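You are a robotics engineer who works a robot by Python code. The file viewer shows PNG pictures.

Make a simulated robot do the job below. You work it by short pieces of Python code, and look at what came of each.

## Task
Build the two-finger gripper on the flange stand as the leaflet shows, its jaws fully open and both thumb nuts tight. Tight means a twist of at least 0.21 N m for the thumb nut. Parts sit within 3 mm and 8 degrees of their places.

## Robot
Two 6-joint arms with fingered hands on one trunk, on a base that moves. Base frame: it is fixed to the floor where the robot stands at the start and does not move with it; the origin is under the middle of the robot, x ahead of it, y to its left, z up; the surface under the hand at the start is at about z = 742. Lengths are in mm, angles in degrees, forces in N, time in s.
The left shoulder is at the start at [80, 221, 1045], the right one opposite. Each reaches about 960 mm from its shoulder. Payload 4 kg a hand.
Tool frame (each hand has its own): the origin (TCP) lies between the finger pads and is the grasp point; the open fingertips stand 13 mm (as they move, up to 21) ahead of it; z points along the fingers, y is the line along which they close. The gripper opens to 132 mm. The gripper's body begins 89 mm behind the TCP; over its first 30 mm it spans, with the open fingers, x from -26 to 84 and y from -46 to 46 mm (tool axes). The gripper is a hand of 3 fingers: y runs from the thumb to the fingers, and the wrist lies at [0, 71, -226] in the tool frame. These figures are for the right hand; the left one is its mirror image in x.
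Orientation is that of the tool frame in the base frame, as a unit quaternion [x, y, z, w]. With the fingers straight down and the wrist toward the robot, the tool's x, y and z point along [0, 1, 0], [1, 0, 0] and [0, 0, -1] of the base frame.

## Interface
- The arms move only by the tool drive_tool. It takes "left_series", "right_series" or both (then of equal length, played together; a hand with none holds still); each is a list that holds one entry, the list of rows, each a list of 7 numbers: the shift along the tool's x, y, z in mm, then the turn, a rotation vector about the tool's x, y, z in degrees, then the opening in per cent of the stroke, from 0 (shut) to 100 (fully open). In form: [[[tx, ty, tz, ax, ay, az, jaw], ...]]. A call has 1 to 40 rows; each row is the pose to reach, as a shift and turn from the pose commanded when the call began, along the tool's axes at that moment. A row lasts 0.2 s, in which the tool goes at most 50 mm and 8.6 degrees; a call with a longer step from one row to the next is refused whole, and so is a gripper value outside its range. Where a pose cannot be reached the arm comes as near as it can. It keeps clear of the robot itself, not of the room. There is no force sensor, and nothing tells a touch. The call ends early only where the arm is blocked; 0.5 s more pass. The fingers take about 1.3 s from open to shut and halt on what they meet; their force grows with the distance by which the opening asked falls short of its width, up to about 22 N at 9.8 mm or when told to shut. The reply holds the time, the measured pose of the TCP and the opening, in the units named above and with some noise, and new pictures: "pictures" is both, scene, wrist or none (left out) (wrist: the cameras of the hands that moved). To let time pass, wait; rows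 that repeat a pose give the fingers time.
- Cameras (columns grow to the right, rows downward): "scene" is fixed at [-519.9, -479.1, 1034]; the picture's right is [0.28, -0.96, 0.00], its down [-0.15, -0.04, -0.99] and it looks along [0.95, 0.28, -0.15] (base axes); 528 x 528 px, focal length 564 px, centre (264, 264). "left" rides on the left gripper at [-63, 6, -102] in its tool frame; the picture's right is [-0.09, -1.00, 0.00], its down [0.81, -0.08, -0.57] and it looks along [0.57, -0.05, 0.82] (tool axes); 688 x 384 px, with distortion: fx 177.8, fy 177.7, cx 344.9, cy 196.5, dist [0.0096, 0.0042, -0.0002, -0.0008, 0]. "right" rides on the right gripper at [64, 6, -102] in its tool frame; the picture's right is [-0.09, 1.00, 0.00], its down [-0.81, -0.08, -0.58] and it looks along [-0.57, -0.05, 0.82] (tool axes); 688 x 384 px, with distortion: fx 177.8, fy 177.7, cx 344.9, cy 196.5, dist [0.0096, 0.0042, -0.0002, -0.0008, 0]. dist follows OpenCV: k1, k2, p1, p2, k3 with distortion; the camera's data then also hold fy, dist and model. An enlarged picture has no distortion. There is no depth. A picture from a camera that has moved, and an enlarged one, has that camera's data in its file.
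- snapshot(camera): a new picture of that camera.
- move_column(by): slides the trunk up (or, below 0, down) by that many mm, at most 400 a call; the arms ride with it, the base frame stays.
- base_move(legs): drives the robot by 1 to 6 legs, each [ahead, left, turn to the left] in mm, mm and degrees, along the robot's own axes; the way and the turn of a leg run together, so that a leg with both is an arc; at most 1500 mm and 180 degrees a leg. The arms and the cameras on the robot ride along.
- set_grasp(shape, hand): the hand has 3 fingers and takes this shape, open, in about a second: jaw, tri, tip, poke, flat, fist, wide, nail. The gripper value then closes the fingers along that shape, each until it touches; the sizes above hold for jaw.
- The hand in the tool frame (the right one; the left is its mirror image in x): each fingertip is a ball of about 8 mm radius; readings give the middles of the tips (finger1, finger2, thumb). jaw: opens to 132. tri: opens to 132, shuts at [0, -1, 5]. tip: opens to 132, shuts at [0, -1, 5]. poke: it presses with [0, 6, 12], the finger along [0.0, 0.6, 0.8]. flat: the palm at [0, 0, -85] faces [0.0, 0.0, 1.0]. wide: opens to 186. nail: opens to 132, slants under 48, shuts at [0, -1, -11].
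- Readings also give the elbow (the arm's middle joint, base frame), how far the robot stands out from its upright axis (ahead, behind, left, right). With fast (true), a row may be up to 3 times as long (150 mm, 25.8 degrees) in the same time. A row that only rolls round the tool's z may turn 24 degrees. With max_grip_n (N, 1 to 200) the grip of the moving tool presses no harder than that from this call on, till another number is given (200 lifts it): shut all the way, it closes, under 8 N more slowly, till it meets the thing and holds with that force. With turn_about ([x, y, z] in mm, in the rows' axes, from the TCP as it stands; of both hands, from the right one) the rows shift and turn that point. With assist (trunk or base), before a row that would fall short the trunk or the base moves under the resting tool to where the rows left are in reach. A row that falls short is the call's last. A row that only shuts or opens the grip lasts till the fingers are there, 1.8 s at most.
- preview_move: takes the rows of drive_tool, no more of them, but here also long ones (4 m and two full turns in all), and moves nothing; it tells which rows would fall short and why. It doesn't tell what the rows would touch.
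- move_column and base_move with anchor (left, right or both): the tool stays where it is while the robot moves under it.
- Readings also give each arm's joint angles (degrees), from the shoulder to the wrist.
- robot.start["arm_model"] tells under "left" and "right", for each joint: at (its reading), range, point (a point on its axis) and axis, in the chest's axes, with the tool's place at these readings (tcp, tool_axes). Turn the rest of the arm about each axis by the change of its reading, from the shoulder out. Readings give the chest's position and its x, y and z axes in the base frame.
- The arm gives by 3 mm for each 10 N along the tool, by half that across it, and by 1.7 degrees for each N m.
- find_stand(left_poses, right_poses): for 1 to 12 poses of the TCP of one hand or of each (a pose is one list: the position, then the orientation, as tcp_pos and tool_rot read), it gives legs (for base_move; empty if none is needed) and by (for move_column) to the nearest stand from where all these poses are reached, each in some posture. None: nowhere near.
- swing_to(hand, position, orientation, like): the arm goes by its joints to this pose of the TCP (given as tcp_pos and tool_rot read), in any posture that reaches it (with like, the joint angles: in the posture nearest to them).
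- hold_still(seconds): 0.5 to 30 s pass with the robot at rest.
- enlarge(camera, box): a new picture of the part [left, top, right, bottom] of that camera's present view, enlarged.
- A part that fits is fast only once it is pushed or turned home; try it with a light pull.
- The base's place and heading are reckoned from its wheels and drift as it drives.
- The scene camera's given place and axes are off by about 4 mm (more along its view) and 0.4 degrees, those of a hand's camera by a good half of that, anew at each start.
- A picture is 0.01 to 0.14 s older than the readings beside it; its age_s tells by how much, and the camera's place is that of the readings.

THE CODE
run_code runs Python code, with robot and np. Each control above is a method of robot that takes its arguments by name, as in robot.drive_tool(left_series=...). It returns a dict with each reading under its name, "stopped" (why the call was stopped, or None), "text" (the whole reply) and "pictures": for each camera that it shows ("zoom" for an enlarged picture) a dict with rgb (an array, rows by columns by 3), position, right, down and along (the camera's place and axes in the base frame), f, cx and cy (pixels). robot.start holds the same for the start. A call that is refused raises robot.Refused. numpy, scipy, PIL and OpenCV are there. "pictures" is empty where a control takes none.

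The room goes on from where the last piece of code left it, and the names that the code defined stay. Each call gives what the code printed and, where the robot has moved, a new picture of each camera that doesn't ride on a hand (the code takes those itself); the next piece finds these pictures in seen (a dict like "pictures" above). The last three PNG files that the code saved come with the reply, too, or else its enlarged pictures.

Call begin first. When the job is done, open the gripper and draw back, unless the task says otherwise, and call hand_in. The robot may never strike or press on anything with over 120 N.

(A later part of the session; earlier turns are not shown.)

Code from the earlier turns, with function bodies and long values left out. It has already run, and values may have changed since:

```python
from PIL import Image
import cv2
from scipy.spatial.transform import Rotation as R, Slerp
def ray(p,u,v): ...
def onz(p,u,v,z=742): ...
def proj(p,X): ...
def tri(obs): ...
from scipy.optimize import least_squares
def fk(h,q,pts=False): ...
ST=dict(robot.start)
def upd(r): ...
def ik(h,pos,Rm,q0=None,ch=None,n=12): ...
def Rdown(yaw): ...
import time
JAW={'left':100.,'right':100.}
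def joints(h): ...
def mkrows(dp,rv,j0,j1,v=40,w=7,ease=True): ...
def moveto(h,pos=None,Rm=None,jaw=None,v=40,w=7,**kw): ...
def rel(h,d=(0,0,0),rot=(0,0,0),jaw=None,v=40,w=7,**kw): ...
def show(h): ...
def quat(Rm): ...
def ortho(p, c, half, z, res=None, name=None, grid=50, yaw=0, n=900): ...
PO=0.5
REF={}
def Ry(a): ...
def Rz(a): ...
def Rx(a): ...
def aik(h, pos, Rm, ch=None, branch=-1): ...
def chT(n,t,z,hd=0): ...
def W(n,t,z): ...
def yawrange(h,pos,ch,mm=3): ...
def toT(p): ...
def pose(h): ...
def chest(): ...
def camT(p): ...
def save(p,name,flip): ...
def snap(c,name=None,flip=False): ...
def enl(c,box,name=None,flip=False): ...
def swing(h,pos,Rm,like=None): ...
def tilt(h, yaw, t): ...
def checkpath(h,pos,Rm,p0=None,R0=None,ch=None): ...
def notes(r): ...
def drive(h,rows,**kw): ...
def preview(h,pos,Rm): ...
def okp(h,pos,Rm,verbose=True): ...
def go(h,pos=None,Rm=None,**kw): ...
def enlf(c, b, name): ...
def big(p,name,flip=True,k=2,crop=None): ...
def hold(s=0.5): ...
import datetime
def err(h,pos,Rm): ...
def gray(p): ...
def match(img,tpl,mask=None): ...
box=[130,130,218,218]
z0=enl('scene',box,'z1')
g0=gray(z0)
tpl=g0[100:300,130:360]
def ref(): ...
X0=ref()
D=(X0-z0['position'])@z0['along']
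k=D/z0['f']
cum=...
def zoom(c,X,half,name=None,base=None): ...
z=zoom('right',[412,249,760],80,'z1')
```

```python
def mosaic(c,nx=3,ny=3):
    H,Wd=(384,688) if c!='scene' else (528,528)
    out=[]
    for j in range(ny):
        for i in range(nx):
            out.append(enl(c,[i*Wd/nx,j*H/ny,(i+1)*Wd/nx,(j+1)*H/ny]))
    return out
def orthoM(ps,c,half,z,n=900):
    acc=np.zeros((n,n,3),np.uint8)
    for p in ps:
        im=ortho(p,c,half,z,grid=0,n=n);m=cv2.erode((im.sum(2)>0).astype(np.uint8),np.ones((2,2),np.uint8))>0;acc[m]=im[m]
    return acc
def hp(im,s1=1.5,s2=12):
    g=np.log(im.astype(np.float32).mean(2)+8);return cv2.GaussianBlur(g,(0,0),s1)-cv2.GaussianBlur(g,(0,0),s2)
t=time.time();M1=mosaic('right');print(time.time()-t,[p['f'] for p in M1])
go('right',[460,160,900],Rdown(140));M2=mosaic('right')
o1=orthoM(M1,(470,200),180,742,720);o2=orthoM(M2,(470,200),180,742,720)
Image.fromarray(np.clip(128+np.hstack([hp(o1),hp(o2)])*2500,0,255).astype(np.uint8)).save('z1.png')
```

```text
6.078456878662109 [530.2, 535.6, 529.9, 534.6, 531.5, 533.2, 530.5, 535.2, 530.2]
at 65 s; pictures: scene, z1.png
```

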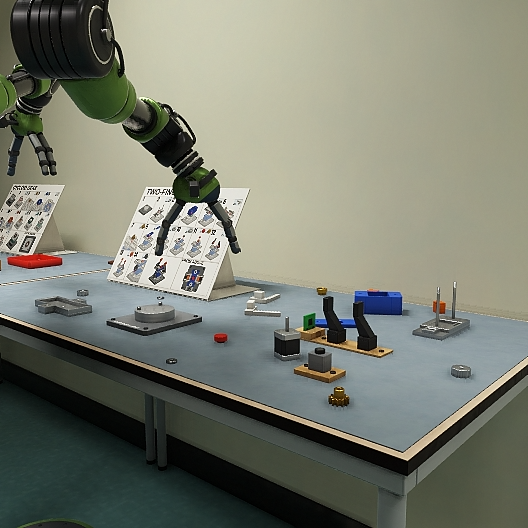

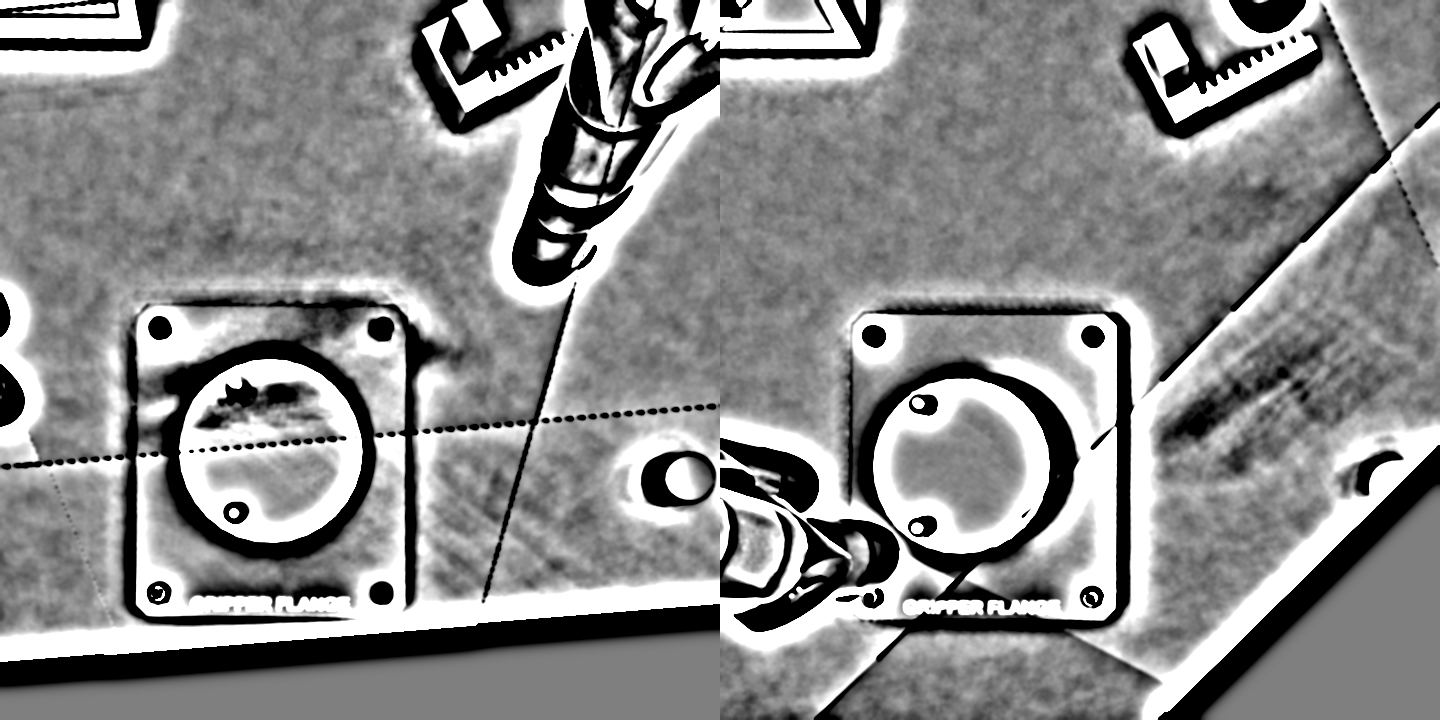

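```python
from scipy.ndimage import map_coordinates
def rect(x0,x1,y0,y1,c=0):
    if c==0: return np.array([[x0,y0],[x1,y0],[x1,y1],[x0,y1]],float)
    return np.array([[x0+c,y0],[x1-c,y0],[x1,y0+c],[x1,y1-c],[x1-c,y1],[x0+c,y1],[x0,y1-c],[x0,y0+c]],float)
def circ(x,y,r,n=36):
    a=np.arange(n)*2*np.pi/n;return np.stack([x+r*np.cos(a),y+r*np.sin(a)],1)
def body(poly,z0,z1,top=True,bot=True,vert=True,solid=True,m=None): return dict(poly=poly,z0=z0,z1=z1,top=top,bot=bot,vert=vert,solid=solid,m=m)
def flat(poly,z,m=None): return body(poly,z,z,bot=False,vert=False,solid=False,m=m)
def place(bs,pos,Rm): return [dict(b,T=(np.array(pos,float),Rm)) for b in bs]
def samples(bs):
    Ps=[];Ts=[];N1=[];N2=[];K=[];B=[]
    for ib,b in enumerate(bs):
        A=b['poly'];Bq=np.roll(A,-1,0);n=len(A);d=Bq-A;d=d/np.linalg.norm(d,axis=1)[:,None]
        nn=np.c_[d[:,1],-d[:,0],np.zeros(n)];d3=np.c_[d,np.zeros(n)];sm=n>12
        m=b['m'] or (1 if sm else 10);s=(np.arange(m)+.5)/m if sm else .08+.84*(np.arange(m)+.5)/m
        xy=(A[:,None]+(Bq-A)[:,None]*s[None,:,None]).reshape(-1,2)
        if sm and m==1:
            c=A.mean(0);xy=c+(xy-c)/np.cos(np.pi/n)
        P=[];T=[];n1=[];n2=[];k=[]
        for on,z,nz in((b['top'],b['z1'],1),(b['bot'],b['z0'],-1)):
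            if on:
                P.append(np.c_[xy,np.full(len(xy),z)]);T.append(np.repeat(d3,m,0));n1.append(np.repeat(nn,m,0));n2.append(np.tile([0,0,nz],(len(xy),1)));k.append(np.zeros(len(xy)))
        if b['vert']:
            mv=8;zz=b['z0']+(b['z1']-b['z0'])*(.1+.8*(np.arange(mv)+.5)/mv)
            P.append(np.c_[np.repeat(A,mv,0),np.tile(zz,n)]);T.append(np.tile([0,0,1.],(n*mv,1)));n1.append(np.repeat(nn,mv,0));n2.append(np.repeat(np.roll(nn,1,0),mv,0));k.append(np.full(n*mv,1 if sm else 0))
        if not P: continue
        t,Rm=b.get('T',(np.zeros(3),np.eye(3)))
        Ps.append(np.vstack(P)@Rm.T+t);Ts.append(np.vstack(T)@Rm.T);N1.append(np.vstack(n1)@Rm.T);N2.append(np.vstack(n2)@Rm.T);K.append(np.concatenate(k));B.append(np.full(len(K[-1]),ib))
    return np.vstack(Ps),np.vstack(Ts),np.vstack(N1),np.vstack(N2),np.concatenate(K),np.concatenate(B)
def visible(bs,sm,p):
    P,T,N1,N2,K,B=sm;o=p['position'];V=o-P
    f1=(V*N1).sum(1)>0;f2=(V*N2).sum(1)>0
    vis=np.where(K==1,f1^f2,f1|f2)&((P-o)@p['along']>10)
    for ib,b in enumerate(bs):
        if not b['solid']: continue
        t,Rm=b.get('T',(np.zeros(3),np.eye(3)));idx=np.where(vis&(B!=ib))[0]
        Pl=(P[idx]-t)@Rm;Vl=V[idx]@Rm
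        A=b['poly'];d=np.roll(A,-1,0)-A;d=d/np.linalg.norm(d,axis=1)[:,None]
        nn=np.vstack([np.c_[d[:,1],-d[:,0],np.zeros(len(A))],[0,0,1],[0,0,-1]]);off=np.r_[(nn[:-2,:2]*A).sum(1),b['z1'],-b['z0']]-.15
        num=off-Pl@nn.T;den=Vl@nn.T;den[np.abs(den)<1e-9]=1e-9;tt=num/den
        t0=np.where(den<0,tt,-1e9).max(1);t1=np.where(den>0,tt,1e9).min(1)
        vis[idx[(np.maximum(t0,0)<np.minimum(t1,1))]]=False
    return vis
def gimg(p):
    if 'g' not in p: p['g']=cv2.GaussianBlur(np.sqrt(p['rgb'].astype(np.float32)+4)*16,(0,0),0.8)
    return p['g']
def findedges(p,P,T,wmm,thr=2.0):
    uv=proj(p,P);t=proj(p,P+T*.2)-uv;t/=np.linalg.norm(t,axis=1)[:,None]+1e-9;n=np.c_[-t[:,1],t[:,0]]
    D=(P-p['position'])@p['along'];sc=D/p['f'];w=max(2.5,wmm/np.median(sc))
    s=np.arange(-np.ceil(w)-1,np.ceil(w)+1.01,.5);g=gimg(p);H,Wd=g.shape[:2]
    prof=0
    for a in(-1.5,0,1.5):
        q=uv[:,None]+n[:,None]*s[None,:,None]+t[:,None]*a-PO
        prof=prof+np.stack([map_coordinates(g[...,c],[q[...,1],q[...,0]],order=1,mode='nearest') for c in range(3)],-1)/3
    gr=np.sqrt(((prof[:,2:]-prof[:,:-2])**2).mean(2));s2=s[1:-1]
    pk=np.zeros_like(gr,bool);pk[:,1:-1]=(gr[:,1:-1]>=gr[:,2:])&(gr[:,1:-1]>gr[:,:-2])
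    scor=np.where(pk,np.sqrt(gr)*np.exp(-.5*(s2/(w*.7))**2),0);i=np.clip(scor.argmax(1),1,len(s2)-2);r=np.arange(len(i))
    a,b,c=gr[r,i-1],gr[r,i],gr[r,i+1];off=s2[i]+.5*np.clip(.5*(a-c)/(a-2*b+c-1e-9),-1,1)
    ok=(scor.max(1)>0)&(b>thr)&(uv[:,0]>3)&(uv[:,0]<Wd-3)&(uv[:,1]>3)&(uv[:,1]<H-3)
    if 'mask' in p: ok&=p['mask'][np.clip(uv[:,1],0,H-1).astype(int),np.clip(uv[:,0],0,Wd-1).astype(int)]
    return ok,uv+n*off[:,None],n,sc
def fit(build,x0,views,sig,ws=(3,2,1.2,.8,.6),camf=None,verbose=True,sE=0.25):
    # x0, sig: dicts; camf(x,i,p)->camera
    keys=[k for k in sig];x=dict(x0);m0=np.array([x0[k] for k in keys],float);sg=np.array([sig[k] for k in keys],float)
    camf=camf or (lambda x,i,p:p)
    for p in views: gimg(p)
    for w in ws:
        bs=build(x);sm=samples(bs);obs=[]
        for i,p in enumerate(views):
            c=camf(x,i,p);idx=np.where(visible(bs,sm,c))[0]
            ok,q,n,sc=findedges(c,sm[0][idx],sm[1][idx],w);obs.append((idx[ok],q[ok],n[ok],sc[ok]))
        def res(v,raw=False):
            y=dict(x);y.update(zip(keys,m0+v*sg));P=samples(build(y))[0]
            r=[((proj(camf(y,i,p),P[o[0]])-o[1])*o[2]).sum(1)*o[3] for i,(p,o) in enumerate(zip(views,obs))]
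            if raw: return r
            r=np.concatenate(r);c=max(.15,w*.25)
            return np.r_[np.sign(r)*c*np.sqrt(np.log1p((r/c)**2))/(sE*3),v]
        s=least_squares(res,(np.array([x[k] for k in keys])-m0)/sg,max_nfev=8,method='lm',diff_step=None) if False else least_squares(res,(np.array([x[k] for k in keys])-m0)/sg,max_nfev=8)
        x.update(zip(keys,m0+s.x*sg))
    if verbose:
        r=res(s.x,True);sd=np.sqrt(np.diag(np.linalg.inv(s.jac.T@s.jac)))*sg
        print('fit',{k:(round(float(x[k]),2),round(float(d),2)) for k,d in zip(keys,sd) if not k.startswith('_')},'n',[len(a) for a in r],'med',[round(float(np.median(np.abs(a))),2) if len(a) else None for a in r])
    return x
def over(p,bs=None,k=1.5,pts=None,crop=None):
    flip=p.get('cam','scene')!='scene';im=cv2.resize(p['rgb'],None,fx=k,fy=k,interpolation=cv2.INTER_CUBIC).copy()
    if bs:
        sm=samples(bs);v=visible(bs,sm,p)
        for u in proj(p,sm[0][v])*k-.5:
            if np.abs(u).max()<1e4: cv2.circle(im,(int(u[0]*16),int(u[1]*16)),14,(255,0,255),-1,cv2.LINE_AA,4)
    if pts is not None:
        for u in proj(p,np.array(pts,float))*k-.5: cv2.drawMarker(im,(int(round(u[0])),int(round(u[1]))),(0,255,0),cv2.MARKER_CROSS,11,1)
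    return im[::-1,::-1] if flip else im
def sheet(ims,name,cols=2):
    H=max(i.shape[0] for i in ims);Wd=max(i.shape[1] for i in ims);rows=-(-len(ims)//cols);S_=np.zeros((rows*H,min(cols,len(ims))*Wd,3),np.uint8)
    for j,i in enumerate(ims): S_[j//cols*H:j//cols*H+i.shape[0],j%cols*Wd:j%cols*Wd+i.shape[1]]=i
    Image.fromarray(S_).save(name+'.png')
def viewpose(h,X,yaw,z,t=0,back=25):
    # TCP so that X is seen 'back' degrees nearer than the camera axis
    Rm=tilt(h,yaw,t);s=1 if h=='right' else -1
    cam=Rm@np.array([64*s,6,-102]);a=np.radians(35-back)
    d=Rm@np.array([-s*np.sin(a),-0.03,np.cos(a)])
    L=(X[2]-(z+cam[2]))/d[2];c=np.array(X)-d*L
    return c-cam,Rm
SC=np.array([417,244,760.])
CV={'right':[],'left':[]}
for yaw,z,t in [(140,880,0),(170,870,0),(200,900,0),(170,900,20),(130,900,25),(100,860,0),(100,900,20),(75,850,10)]:
    p,Rm=viewpose('right',SC,yaw,z,t)
    print(yaw,p,checkpath('right',p,Rm)[:2],okp('right',p,Rm))
```

```text
140 [432.39 263.53 880.  ] (np.float64(31.5), np.float64(1.0)) True
170 [421.17 270.29 870.  ] (np.float64(43.6), np.float64(1.0)) True
200 [408.42 263.57 900.  ] (np.float64(31.9), np.float64(2.5)) True
170 [410.66 216.18 900.  ] (np.float64(33.8), np.float64(1.9)) True
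130 [383.3  217.71 900.  ] (np.float64(34.1), np.float64(2.8)) True
100 [444.92 249.08 860.  ] (np.float64(14.1), np.float64(2.1)) True
100 [388.68 240.44 900.  ] (np.float64(11.2), np.float64(2.9)) True
75 [431.87 239.73 850.  ] (np.float64(8.0), np.float64(3.5)) True
at 65 s; pictures: scene
```

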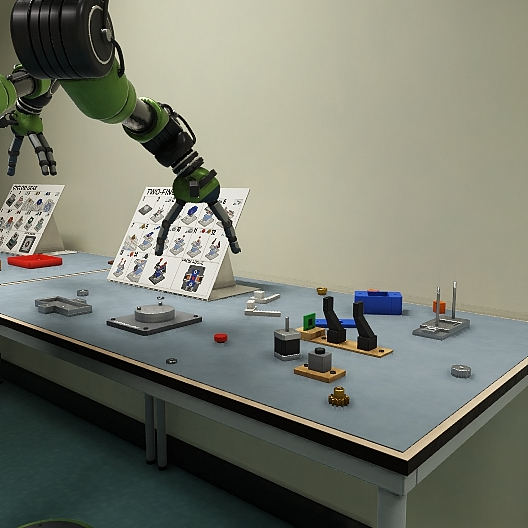

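```python
def afk(h,q,ch=None):
    c,C=ch if ch is not None else chest();F=REF[h];s=F['s']
    A=Rz(q[0]*s[0]);R2=A@Ry(-q[1]);R4=R2@Ry(-(q[3]-90))
    ua=F['ua']*[1,0,1];fa=F['fa']*[1,0,1]
    w=F['sh']+R2@ua+R4@fa;Rr=R4@Rx(q[4]*s[3])@Ry(q[5]*s[4])@Rx(q[6]*s[5])@F['R0']
    return c+C@(w-Rr@F['wt']),C@Rr
def playpath(h,PR,jaw=None,v=40,w=7,check=True,**kw):
    # PR: dense list of poses from the present one
    sel=[];lp,lR=PR[0]
    for i in range(1,len(PR)):
        nx=PR[min(i+1,len(PR)-1)]
        if i==len(PR)-1 or np.linalg.norm(nx[0]-lp)>v or np.degrees(R.from_matrix(lR.T@nx[1]).magnitude())>w:
            sel.append(PR[i]);lp,lR=PR[i]
    p0,R0=PR[0]
    while sel:
        part=[]
        for pp,RR in sel[:40]:
            if part and np.degrees(R.from_matrix(R0.T@RR).magnitude())>165: break
            part.append((pp,RR))
        sel=sel[len(part):]
        rows=[[float(x) for x in list(R0.T@(pp-p0))+list(np.degrees(R.from_matrix(R0.T@RR).as_rotvec()))+[JAW[h] if jaw is None else jaw]] for pp,RR in part]
        if check:
            r=robot.preview_move(**{h+'_series':[rows]})
            if 'every row is in reach' not in r: raise Exception(r['text'].split('\n')[0])
        r=drive(h,rows,**kw);p0,R0=part[-1]
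        if r['stopped'] or notes(r): break
    return r
def goj(h,pos,Rm,zmin=None,**kw):
    # straight TCP line where possible, wrist by joints
    p0,R0=pose(h);q0=aik(h,p0,R0)[0];q1,m,_=aik(h,pos,Rm)
    if m<1: raise Exception(f'target bad {m} {q1}')
    PR=[afk(h,q0+(q1-q0)*s) for s in np.linspace(0,1,300)]
    zlo=min(p[2] for p,_ in PR);dev=max(np.linalg.norm(np.cross(p-p0,np.array(pos)-p0))/max(1,np.linalg.norm(np.array(pos)-p0)) for p,_ in PR)
    tl=max(np.degrees(np.arccos(-Rr[2,2])) for _,Rr in PR)
    bb=np.array([p for p,_ in PR])
    print('goj box',bb.min(0).round(),bb.max(0).round(),'tilt',round(tl))
    if zlo<(zmin if zmin is not None else min(p0[2],pos[2])-30): raise Exception('dips')
    return playpath(h,PR,**kw)
print(afk('right',aik('right',*pose('right'))[0]),pose('right'))
for yaw,z,t in [(140,880,0),(170,870,0),(200,900,0),(170,900,20),(130,900,25),(100,860,0),(100,900,20),(75,850,10),(130,840,-10)]:
    p,Rm=viewpose('right',SC,yaw,z,t);go('right',p,Rm);hold(.5)
    CV['right'].append(zoom('right',SC,100))
sheet([over(p,k=.7) for p in CV['right']],'z1',3)
```

```text
(array([459.21, 158.6 , 897.6 ]), array([[-0.64, -0.77, -0.  ],
       [-0.77,  0.64, -0.  ],
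       [ 0.  , -0.  , -1.  ]])) (array([459.25, 158.59, 897.6 ]), array([[-0.64, -0.77, -0.  ],
       [-0.77,  0.64, -0.  ],
       [ 0.  , -0.  , -1.  ]]))
at 84 s; pictures: scene, z1.png
```

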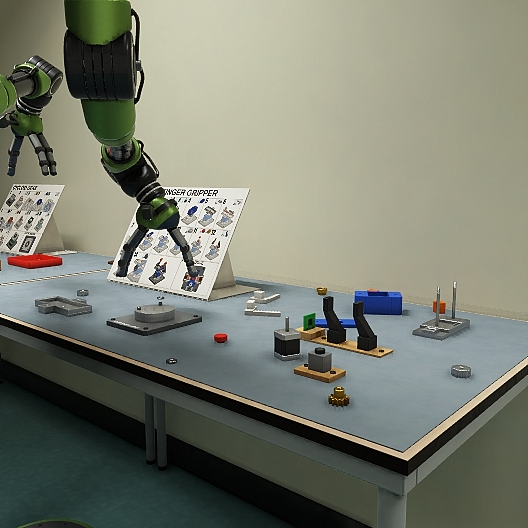

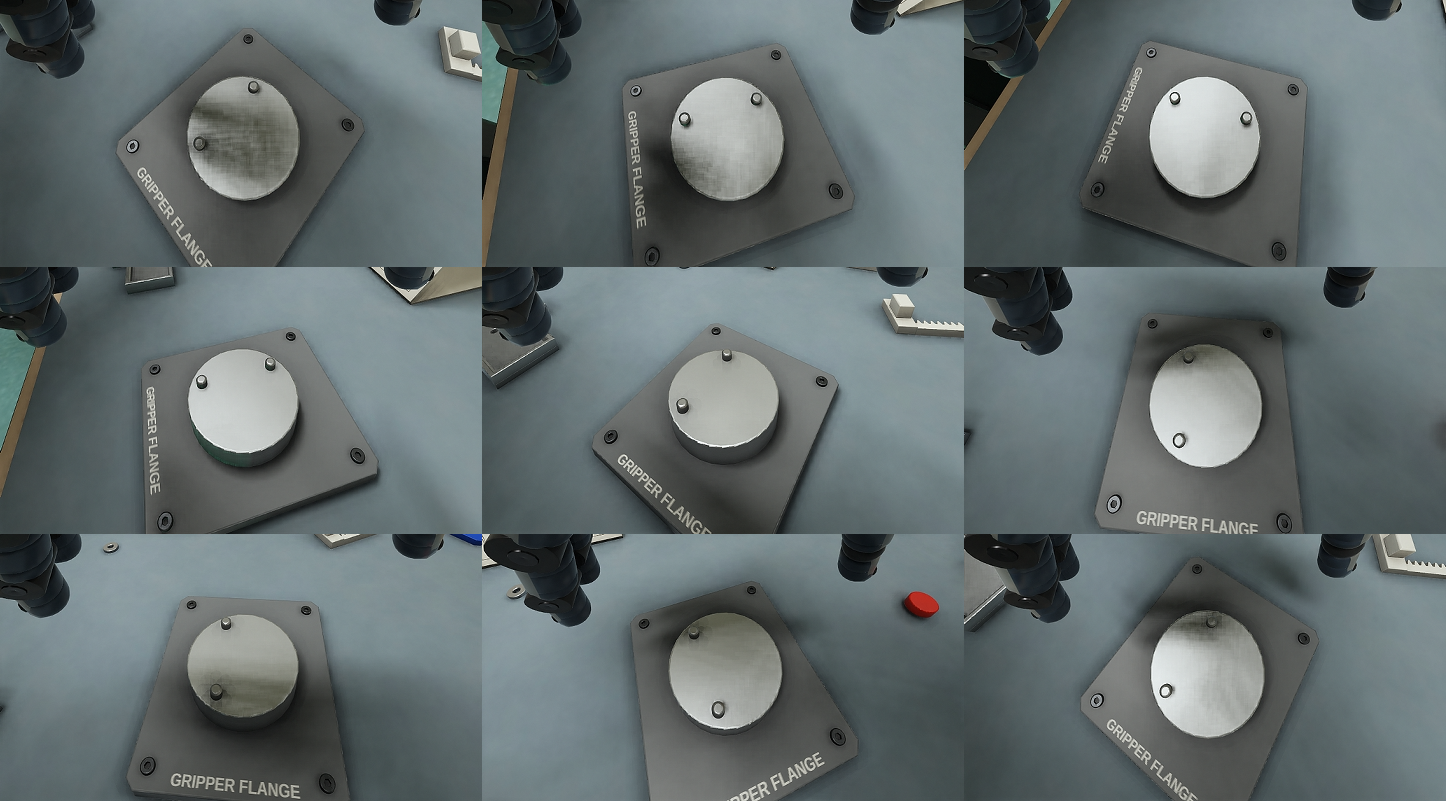

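```python
def m_stand(x):
    b=[body(rect(-x['L']/2,x['L']/2,-x['W']/2,x['W']/2,6),x['zp']-10,x['zp'],vert=False,m=14),body(circ(x['fx'],0,x['R']),x['zp'],x['zf'],bot=False)]
    for sx in(1,-1):
        for sy in(1,-1): b.append(body(circ(sx*(x['L']/2-x['e']),sy*(x['W']/2-x['e']),x['rs'],16),x['zp'],x['zp']+x['hs'],vert=False,top=True,bot=False,solid=False))
        b.append(body(circ(x['fx']+sx*x['px'],x['py'],x['rp'],16),x['zf'],x['zf']+x['hp'],top=False,solid=True))
    return place(b,[x['x'],x['y'],0],Rz(x['a']))
def corr(p,dt,dr,dw=np.zeros(3),drw=np.zeros(3)):
    # dt,dr: mounting error in tool axes; dw,drw: pose error in world
    q=dict(p);Rt=p['tool'][1] if 'tool' in p else np.eye(3)
    Q=R.from_rotvec(np.radians(Rt@np.array(dr)+drw)).as_matrix()
    q['position']=p['position']+Rt@np.array(dt)+dw
    for k in('right','down','along'): q[k]=Q@p[k]
    return q
def camcal(x,i,p):
    return corr(p,[x['tx'],x['ty'],x['tz']],[x['rx'],x['ry'],x['rz']],np.array([x.get(f'_{i}{k}',0) for k in 'xyz']),np.array([x.get(f'_{i}{k}',0) for k in 'abc']))
V=CV['right']
def unflip(p,u,v,k=1,ox=0,oy=0):
    H,Wd=p['rgb'].shape[:2];u=(u-ox)/k;v=(v-oy)/k
    return (p,Wd-u,H-v) if p.get('cam')!='scene' else (p,u,v)
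print('pin front',tri([unflip(V[0],199,144,.7),unflip(V[2],1175,97,.7,964),unflip(V[3],202,379,.7,0,267),unflip(V[6],216,689,.7,0,534)]))
print('pin back',tri([unflip(V[0],253,86,.7),unflip(V[2],1246,117,.7,964),unflip(V[3],270,361,.7,0,267),unflip(V[6],226,621,.7,0,534)]))
print('screw back right',tri([unflip(V[0],347,124,.7),unflip(V[2],1279,250,.7,964),unflip(V[3],357,455,.7,0,267),unflip(V[6],306,609,.7,0,534)]))
print('screw front left',tri([unflip(V[0],132,146,.7),unflip(V[2],1151,52,.7,964),unflip(V[3],154,369,.7,0,267),unflip(V[6],147,766,.7,0,534)]))
```

```text
pin front (array([391.03, 258.44, 779.75]), [0.21, 1.51, 1.12, 0.63])
pin back (array([443.68, 258.32, 780.26]), [0.62, 1.45, 0.9, 0.84])
screw back right (array([479.17, 191.65, 756.17]), [0.79, 1.38, 0.9, 0.96])
screw front left (array([354.92, 296.94, 754.62]), [0.73, 1.34, 0.67, 0.66])
at 84 s; pictures: none, as the robot has not moved
```

```python
xs=dict(x=417,y=244,a=0,L=148,W=128,zp=752,zf=772,R=40,fx=0,e=11,rs=4.4,hs=2.5,px=26.3,py=14.5,rp=4,hp=7,tx=0,ty=0,tz=0,rx=0,ry=0,rz=0)
sg=dict(x=3,y=3,a=1,L=4,W=4,zp=3,zf=3,R=2,e=1,rs=.5,px=1,py=1,tx=3,ty=3,tz=3,rx=.3,ry=.3,rz=.3)
t=time.time()
xs=fit(m_stand,xs,V,sg,ws=(3,2.5,2),camf=camcal);print(time.time()-t)
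def pernoise(x,sg,n,st=.6,sr=.15):
    x=dict(x);sg=dict(sg)
    for i in range(n):
        for k in 'xyzabc': x.setdefault(f'_{i}{k}',0);sg[f'_{i}{k}']=st if k in 'xyz' else sr
    return x,sg
x2,sg2=pernoise(xs,sg,len(V))
xs=fit(m_stand,x2,V,sg2,ws=(2,1.2,.8),camf=camcal);print(time.time()-t)
print(np.array([[xs[f'_{i}{k}'] for k in 'xyzabc'] for i in range(len(V))]))
sheet([over(camcal(xs,i,V[i]),m_stand(xs),k=1.1) for i in (0,3,5,7)],'z1',2)
```

```text
fit {'x': (417.2, 0.05), 'y': (243.55, 0.06), 'a': (0.13, 0.18), 'L': (148.56, 0.46), 'W': (128.75, 0.4), 'zp': (750.42, 0.22), 'zf': (770.63, 0.23), 'R': (39.06, 0.14), 'e': (11.98, 0.06), 'rs': (4.42, 0.05), 'px': (27.05, 0.12), 'py': (15.15, 0.1), 'tx': (-0.08, 0.32), 'ty': (0.79, 0.28), 'tz': (1.27, 0.74), 'rx': (0.17, 0.06), 'ry': (0.18, 0.07), 'rz': (-0.22, 0.18)} n [223, 240, 257, 266, 260, 230, 249, 236, 223] med [0.37, 0.77, 0.37, 0.33, 0.43, 0.69, 0.26, 0.29, 0.21]
1.8007605075836182
fit {'x': (417.11, 0.42), 'y': (243.8, 0.43), 'a': (-0.08, 0.23), 'L': (149.4, 0.86), 'W': (129.31, 0.75), 'zp': (750.52, 1.08), 'zf': (770.84, 1.07), 'R': (39.43, 0.24), 'e': (11.9, 0.08), 'rs': (4.48, 0.06), 'px': (26.99, 0.17), 'py': (15.18, 0.13), 'tx': (-0.07, 0.57), 'ty': (0.92, 0.56), 'tz': (-0.69, 1.67), 'rx': (0.11, 0.09), 'ry': (0.2, 0.1), 'rz': (-0.01, 0.23)} n [224, 239, 259, 269, 260, 229, 249, 236, 224] med [0.17, 0.16, 0.11, 0.17, 0.17, 0.16, 0.19, 0.16, 0.16]
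7.7666473388671875
[[ 0.01  0.12 -0.5   0.01  0.09 -0.01]
 [-0.7   0.56  0.28  0.11  0.07  0.09]
 [ 0.51 -0.01  0.62  0.05 -0.1  -0.02]
 [-0.24 -0.03  0.29  0.07  0.16 -0.04]
 [ 0.02 -0.48  0.05 -0.02 -0.01 -0.06]
 [ 0.18 -0.59  0.29 -0.15 -0.03 -0.03]
 [ 0.2   0.14 -0.51  0.02  0.05  0.03]
 [ 0.01  0.33 -0.65  0.01  0.05  0.05]
 [-0.   -0.04  0.11 -0.04 -0.01 -0.  ]]
at 84 s; pictures: z1.png
```

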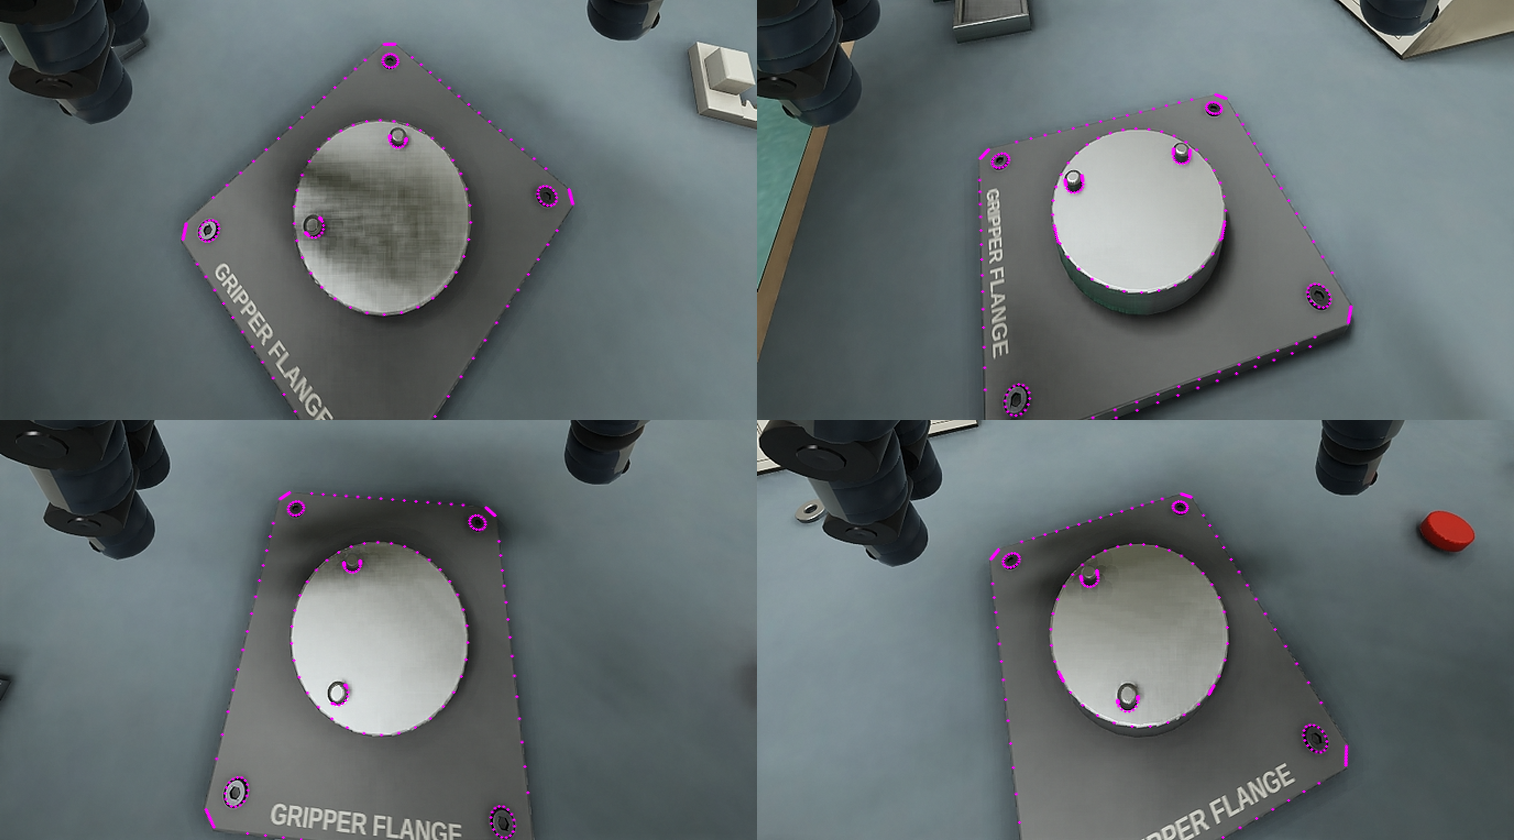

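```python
go('right',[450,100,950],Rdown(130));go('right',[450,-100,950],Rdown(130))
go('left',[430,500,950],tilt('left',-120,0))
for yaw,z,t in [(-140,880,0),(-170,870,0),(-200,900,0),(-170,900,20),(-170,860,40),(-130,900,25),(-100,860,0),(-100,900,20),(-75,850,10),(-130,840,-10)]:
    p,Rm=viewpose('left',SC,yaw,z,t)
    try: go('left',p,Rm)
    except Exception as e: print(yaw,e);continue
    hold(.5);CV['left'].append(zoom('left',SC,100))
go('left',[430,500,950],tilt('left',-130,0))
V=CV['left']
x0=dict(xs,L=150,W=130,zp=752,zf=772.3,R=39.6,e=12,px=27,py=15.2,tx=0,ty=0,tz=0,rx=0,ry=0,rz=0);x0={k:v for k,v in x0.items() if k[0]!='_'}
sg=dict(x=1,y=1,a=.3,zp=.5,zf=.5,R=.3,tx=3,ty=3,tz=3,rx=.3,ry=.3,rz=.3)
XC={}
for h in ['right','left']:
    V=CV[h];x1=fit(m_stand,x0,V,sg,ws=(3,2.5,2),camf=camcal,verbose=False);x2,sg2=pernoise(x1,sg,len(V))
    XC[h]=fit(m_stand,x2,V,sg2,ws=(2,1.2,.8),camf=camcal)
    print(np.array([[XC[h][f'_{i}{k}'] for k in 'xyzabc'] for i in range(len(V))]))
sheet([over(camcal(XC['left'],i,V[i]),m_stand(XC['left']),k=1) for i in (0,4)],'z1',2)
```

```text
fit {'x': (417.1, 0.39), 'y': (243.85, 0.39), 'a': (-0.07, 0.19), 'zp': (750.95, 0.36), 'zf': (771.44, 0.36), 'R': (39.59, 0.06), 'tx': (0.08, 0.5), 'ty': (0.91, 0.51), 'tz': (-2.16, 0.41), 'rx': (0.09, 0.08), 'ry': (0.19, 0.1), 'rz': (-0.01, 0.19)} n [223, 239, 258, 269, 260, 229, 248, 235, 224] med [0.19, 0.15, 0.11, 0.18, 0.18, 0.17, 0.19, 0.16, 0.18]
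[[-0.02  0.1  -0.4   0.01  0.08 -0.01]
 [-0.69  0.54  0.27  0.11  0.07  0.09]
 [ 0.49 -0.03  0.67  0.05 -0.12 -0.01]
 [-0.26 -0.01  0.29  0.08  0.16 -0.04]
 [ 0.12 -0.47  0.05 -0.   -0.01 -0.05]
 [ 0.22 -0.61  0.24 -0.14 -0.01 -0.04]
 [ 0.19  0.12 -0.43  0.02  0.05  0.04]
 [ 0.06  0.34 -0.75  0.01  0.07  0.04]
 [-0.08 -0.08  0.05 -0.05 -0.01 -0.  ]]
fit {'x': (418.07, 0.37), 'y': (243.0, 0.36), 'a': (-0.01, 0.17), 'zp': (750.97, 0.34), 'zf': (770.93, 0.34), 'R': (39.63, 0.06), 'tx': (2.02, 0.46), 'ty': (-3.0, 0.49), 'tz': (-0.09, 0.39), 'rx': (0.23, 0.08), 'ry': (-0.36, 0.09), 'rz': (-0.09, 0.17)} n [221, 237, 257, 267, 259, 261, 220, 246, 234, 223] med [0.17, 0.23, 0.25, 0.2, 0.21, 0.2, 0.16, 0.24, 0.15, 0.17]
[[-0.4  -0.2   0.83 -0.06 -0.02 -0.05]
 [ 0.2   0.03  0.46  0.01 -0.04  0.  ]
 [ 0.14  0.06 -0.05  0.05 -0.06  0.01]
 [ 0.03 -0.3  -0.21 -0.03 -0.04 -0.03]
 [-0.67 -0.28 -0.33 -0.   -0.02 -0.15]
 [ 0.09  0.12 -0.15 -0.05  0.07  0.02]
 [-0.48  0.45 -0.16  0.03  0.14  0.06]
 [ 0.92 -0.02 -0.36 -0.   -0.09  0.06]
 [ 0.01  0.37 -0.24  0.04  0.07  0.02]
 [-0.01 -0.12  0.63 -0.08 -0.    0.02]]
at 115 s; pictures: scene, z1.png
```

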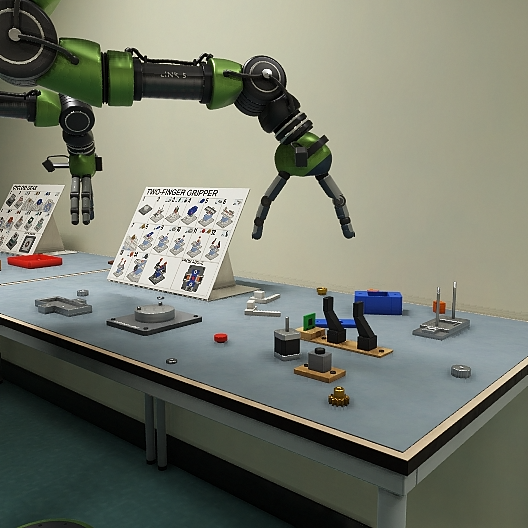

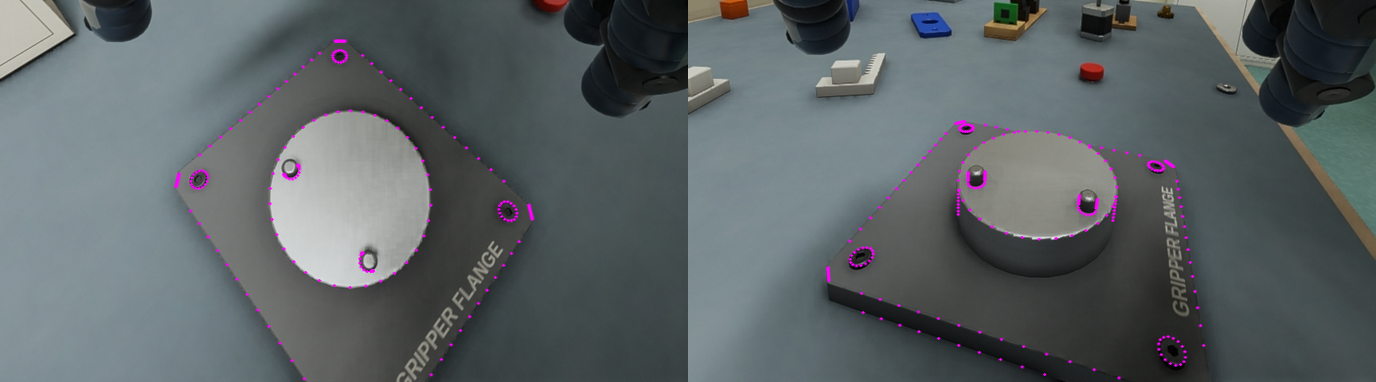

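```python
def m_stand(x):
    b=[body(rect(-x['L']/2,x['L']/2,-x['W']/2,x['W']/2,6),x['zp']-x['th'],x['zp'],vert=False,m=14),body(circ(x['fx'],0,x['R']),x['zp'],x['zf'],bot=False)]
    for sx in(1,-1):
        for sy in(1,-1): b.append(body(circ(sx*(x['L']/2-x['e']),sy*(x['W']/2-x['e']),x['rs'],16),x['zp'],x['zp']+x['hs'],vert=False,top=True,bot=False,solid=False))
        b.append(body(circ(x['fx']+sx*x['px'],x['py'],x['rp'],16),x['zf'],x['zf']+x['hp'],top=False,solid=True))
    return place(b,[x['x'],x['y'],0],Rz(x['a']))
V=CV['right']+CV['left'];x1=dict(x0,th=10,zp=750.5,zf=770.8,x=417.5,y=243.4,a=0);sg=dict(x=1,y=1,a=.3,zp=2,zf=2,R=.3,th=1,hs=1,px=.5,py=.5,rp=.3)
for h in ['right','left']:
    for k in ['tx','ty','tz','rx','ry','rz']: x1[h[0]+k]=XC[h][k];sg[h[0]+k]=2 if k[0]=='t' else .25
for i in range(len(V)):
    for k in 'xyzabc': x1[f'_{i}{k}']=0;sg[f'_{i}{k}']=.55 if k in 'xyz' else .12
def cam2(x,i,p):
    c=p['cam'][0];return corr(p,[x[c+'tx'],x[c+'ty'],x[c+'tz']],[x[c+'rx'],x[c+'ry'],x[c+'rz']],np.array([x[f'_{i}{k}'] for k in 'xyz']),np.array([x[f'_{i}{k}'] for k in 'abc']))
t=time.time();XJ=fit(m_stand,x1,V,sg,ws=(2,1.2,.8),camf=cam2);print(time.time()-t)
MOUNT={h:([XJ[h[0]+k] for k in('tx','ty','tz')],[XJ[h[0]+k] for k in('rx','ry','rz')]) for h in('right','left')};MOUNT['scene']=([0,0,0],[0,0,0])
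def snap(c,name=None,flip=False):
    p=camT(robot.snapshot(camera=c)['pictures'][c]);save(p,name,c!='scene');p['cam']=c
    if c!='scene': p['tool']=pose(c)
    return corr(p,*MOUNT[c])
def enl(c,box,name=None,flip=False):
    p=camT(robot.enlarge(camera=c,box=[int(round(x)) for x in box])['pictures']['zoom']);save(p,name,c!='scene');p['cam']=c
    if c!='scene': p['tool']=pose(c)
    return corr(p,*MOUNT[c])
STAND={k:v for k,v in XJ.items() if k[0]!='_'}
zs=zoom('scene',SC,95);sheet([over(zs,m_stand(STAND),k=1.5)],'z1')
```

```text
fit {'x': (417.71, 0.25), 'y': (243.39, 0.25), 'a': (-0.12, 0.12), 'zp': (750.46, 0.58), 'zf': (770.54, 0.58), 'R': (39.61, 0.04), 'th': (9.87, 0.35), 'hs': (2.1, 0.12), 'px': (27.09, 0.05), 'py': (15.12, 0.06), 'rp': (3.94, 0.03), 'rtx': (0.27, 0.43), 'rty': (0.18, 0.42), 'rtz': (-1.53, 0.59), 'rrx': (0.04, 0.08), 'rry': (0.14, 0.09), 'rrz': (0.09, 0.13), 'ltx': (1.52, 0.42), 'lty': (-2.93, 0.41), 'ltz': (0.24, 0.59), 'lrx': (0.26, 0.08), 'lry': (-0.36, 0.08), 'lrz': (0.0, 0.13)} n [224, 239, 257, 269, 261, 229, 250, 235, 224, 223, 237, 257, 267, 259, 261, 220, 246, 234, 223] med [0.2, 0.18, 0.18, 0.18, 0.18, 0.16, 0.19, 0.19, 0.19, 0.19, 0.25, 0.21, 0.22, 0.21, 0.21, 0.18, 0.24, 0.15, 0.12]
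16.171852588653564
at 115 s; pictures: z1.png
```

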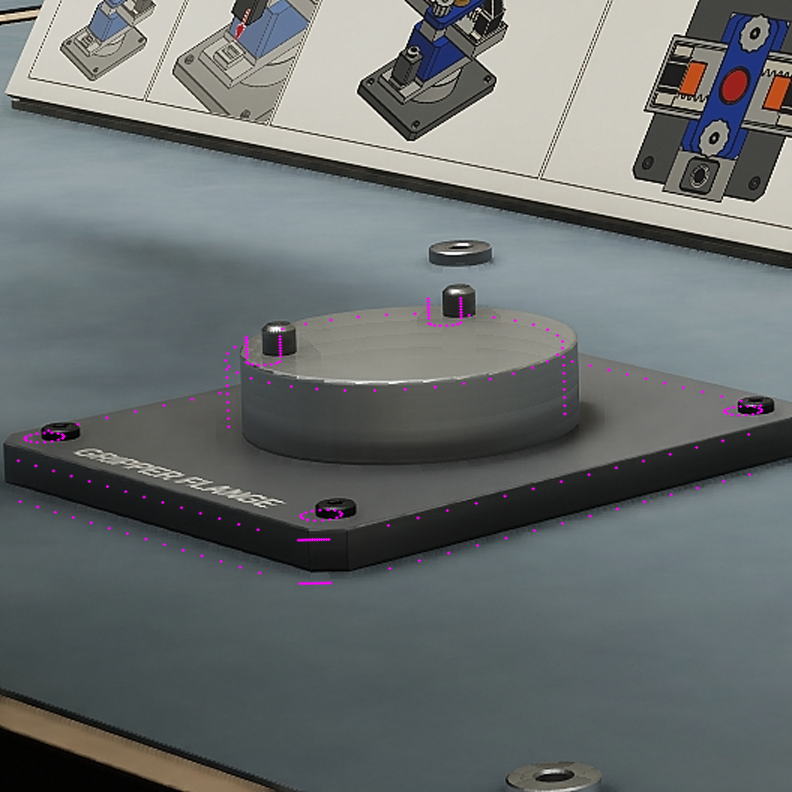

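```python
def camsh(x,i,p):
    return corr(p,[0,0,0],[0,0,0],x[f'u{i}']*p['right']+x[f'v{i}']*p['down']+x.get(f'w{i}',0)*p['along'])
x=fit(lambda x:m_stand(STAND),dict(u0=-3.5,v0=2.5,w0=0),[zs],dict(u0=5,v0=5,w0=10),camf=camsh,ws=(2,1.2,.8))
MOUNT['scene']=(x['u0']*zs['right']+x['v0']*zs['down']+x['w0']*zs['along'],[0,0,0])
def goq(h,q1,zmin=880,**kw):
    p0,R0=pose(h);q0=aik(h,p0,R0)[0];q1=np.array(q1,float)
    PR=[afk(h,q0+(q1-q0)*s) for s in np.linspace(0,1,300)];bb=np.array([p for p,_ in PR])
    print('goq box',bb.min(0).round(),bb.max(0).round())
    if bb[:,2].min()<min(zmin,p0[2]-5): raise Exception('dips')
    return playpath(h,PR,**kw)
show('left')
PARK={'left':[55,5,0,125,-30,-80,-110]}
print(afk('left',PARK['left']))
PT={k:toT(v)[:2] for k,v in dict(plate=(590,-500,0),housing=(718,-372,0),bush=(860,-212,0),pad1=(735,-495,0),pad2=(828,-342,0),rack1=(612,-120,0),rack2=(740,-100,0),bridge=(565,-300,0),board=(470,-265,0),f1=(447,-322,0),f2=(420,-382,0),motor=(340,-258,0),cam=(272,-328,0),pinion=(185,-373,0),nut1=(335,-532,0),red=(392,-120,0),w1=(262,-88,0)).items()}
c,C=chest()
for k,v in PT.items():
    print(k.ljust(8),v.round(),[ (zc,yawrange('right',np.r_[v,760],(np.r_[c[:2],zc],C)).replace('#','#')) for zc in ()],end=' ')
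    for zc in (1577,1450,1350,1250):
        print(''.join('#' if aik('right',np.r_[v,760],Rdown(y),(np.r_[c[:2],zc],C))[1]>3 else '.' for y in range(-180,180,15)),end=' ')
    print()
```

```text
fit {'u0': (-2.16, 0.45), 'v0': (1.46, 0.22), 'w0': (-7.12, 2.07)} n [261] med [0.11]
left [430.33 498.84 944.7 ] yaw -130.2 z [0.003, -0.005, -1.0] gap 131.9 q [ -21.2  -27.3    0.   114.4  -38.7  -75.2 -103.1] t 115.3
(array([ 453.52,  957.98, 1223.86]), array([[ 0.72,  0.54,  0.43],
       [ 0.38, -0.83,  0.4 ],
       [ 0.57, -0.12, -0.81]]))
plate    [ 743. -214.] [] ........................ .......................# #####............#####.# ########......########.# 
housing  [807. -45.] [] ........................ ........................ #####.............#####. ########.......########. 
bush     [871. 159.] [] ........................ ........................ ###....................# ..####..............#### 
pad1     [ 873. -150.] [] ........................ ........................ ........................ ###.................###. 
pad2     [895.  27.] [] ........................ ........................ ........................ .###................#### 
rack1    [607. 141.] [] ######..............#### #.#########....######### #.######..........###### ..#####............##### 
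rack2    [716. 212.] [] ........................ #.######...........##### #.#########.....######## #.######...........##### 
bridge   [638. -42.] [] ###..................##. #######################. #######.........#######. ######...........######. 
board    [537. -49.] [] ########.......######### ########......#########. ######..........#######. #####.............#####. 
f1       [ 540. -110.] [] #####...........######.# ########.....#########.# ######..........######.# ####.............#####.# 
f2       [ 540. -176.] [] ###..............####### #########...##########.# #####..........#######.# ####............#####..# 
motor    [416. -96.] [] ######################## #######......########### #####..........######### ###..............####..# 
cam      [ 383. -188.] [] ######################## ######......########.### ####..........######.### ##.............#####.### 
pinion   [ 322. -264.] [] #####......############# #####......########.#### ###..........######.#### #.............#####.#### 
nut1     [ 524. -348.] [] ........................ ####..........########## ######......#########.## ####..........######..## 
red      [407.  51.] [] ######################## #########......######### #######..........####### .####..............##### 
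w1       [275.  27.] [] ######################.# ########.....#########.# #####...........######.# ........................
at 115 s; pictures: none, as the robot has not moved
```

```python
def column(z,anchor=None):
    d=z-chest()[0][2]
    if abs(d)<3: return
    r=upd(robot.move_column(by=float(d),**({'anchor':anchor} if anchor else {})))
    if r['stopped']: print('STOPPED',r['stopped'])
    for l in notes(r): print('NOTE',l)
    return r
go('left',[440,560,1060],tilt('left',-130,10))
goq('left',PARK['left']);show('left')
go('right',[600,-150,1060],Rdown(120))
column(1480);show('right')
column(1380,'right');show('right');show('left')
b=snap('right','right')
```

```text
goq box [ 442.  560. 1062.] [ 516.  958. 1224.]
left [ 449.01  960.79 1224.8 ] yaw -57.2 z [0.429, 0.396, -0.812] gap 131.9 q [  56.     4.6    0.   125.8  -29.   -79.9 -111. ] t 121.6
right [ 598.31 -153.75  965.3 ] yaw 120.2 z [-0.004, -0.002, -1.0] gap 132.1 q [  25.2    4.5    0.   105.5  -22.3  -76.8 -146.4] t 125.2
right [ 599.2  -153.79  965.2 ] yaw 120.2 z [-0.004, -0.002, -1.0] gap 132.1 q [  25.2   10.4    0.   116.5  -21.7  -92.4 -152.7] t 127.4
left [ 450.28  959.17 1028.3 ] yaw -57.3 z [0.43, 0.396, -0.812] gap 131.9 q [  56.     4.6    0.   125.8  -28.9  -80.  -111. ] t 127.4
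at 127 s; pictures: scene, right.png
```

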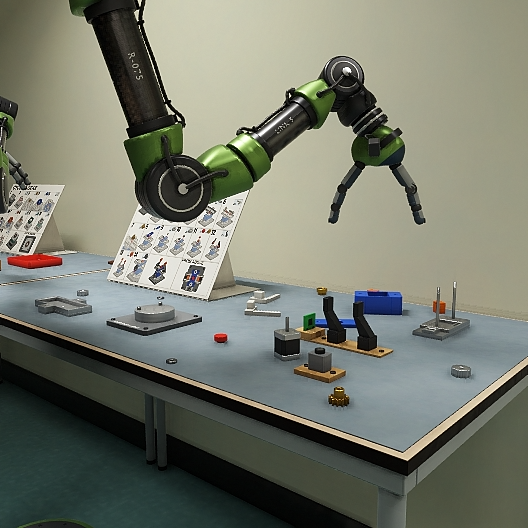

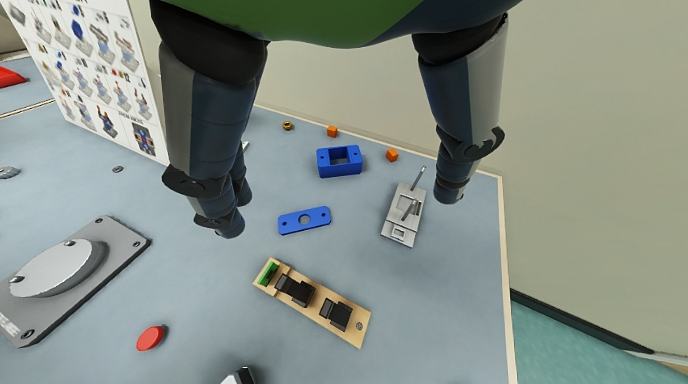

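```python
PC=np.array([745,-214,770.])
VP=[]
for pos,Rm in [([680,-214,900],tilt('right',100,15)),([760,-214,900],tilt('right',95,0)),([735,-190,900],tilt('right',130,0))]:
    go('right',pos,Rm);hold(.5);show('right');VP.append(zoom('right',PC,85))
zs=zoom('scene',PC+[0,0,20],80)
sheet([over(p,k=1.1) for p in VP],'z1',2)
ortho(VP[1],PC[:2],85,756,name='z2',grid=10);
```

```text
right [ 678.54 -211.76  897.3 ] yaw 99.7 z [0.252, 0.052, -0.966] gap 132.1 q [  29.7   15.7    0.    95.6  -22.4  -75.6 -124.9] t 129.3
right [ 760.52 -213.18  900.4 ] yaw 95.2 z [0.005, -0.003, -1.0] gap 132.1 q [  21.9   36.3    0.    64.8  -35.5  -81.9 -117.5] t 131.0
right [ 733.61 -192.82  902.7 ] yaw 129.9 z [-0.002, -0.004, -1.0] gap 132.1 q [  23.9   25.9    0.    82.3  -17.8  -72.  -153.5] t 133.0
at 133 s; pictures: scene, z1.png, z2.png
```

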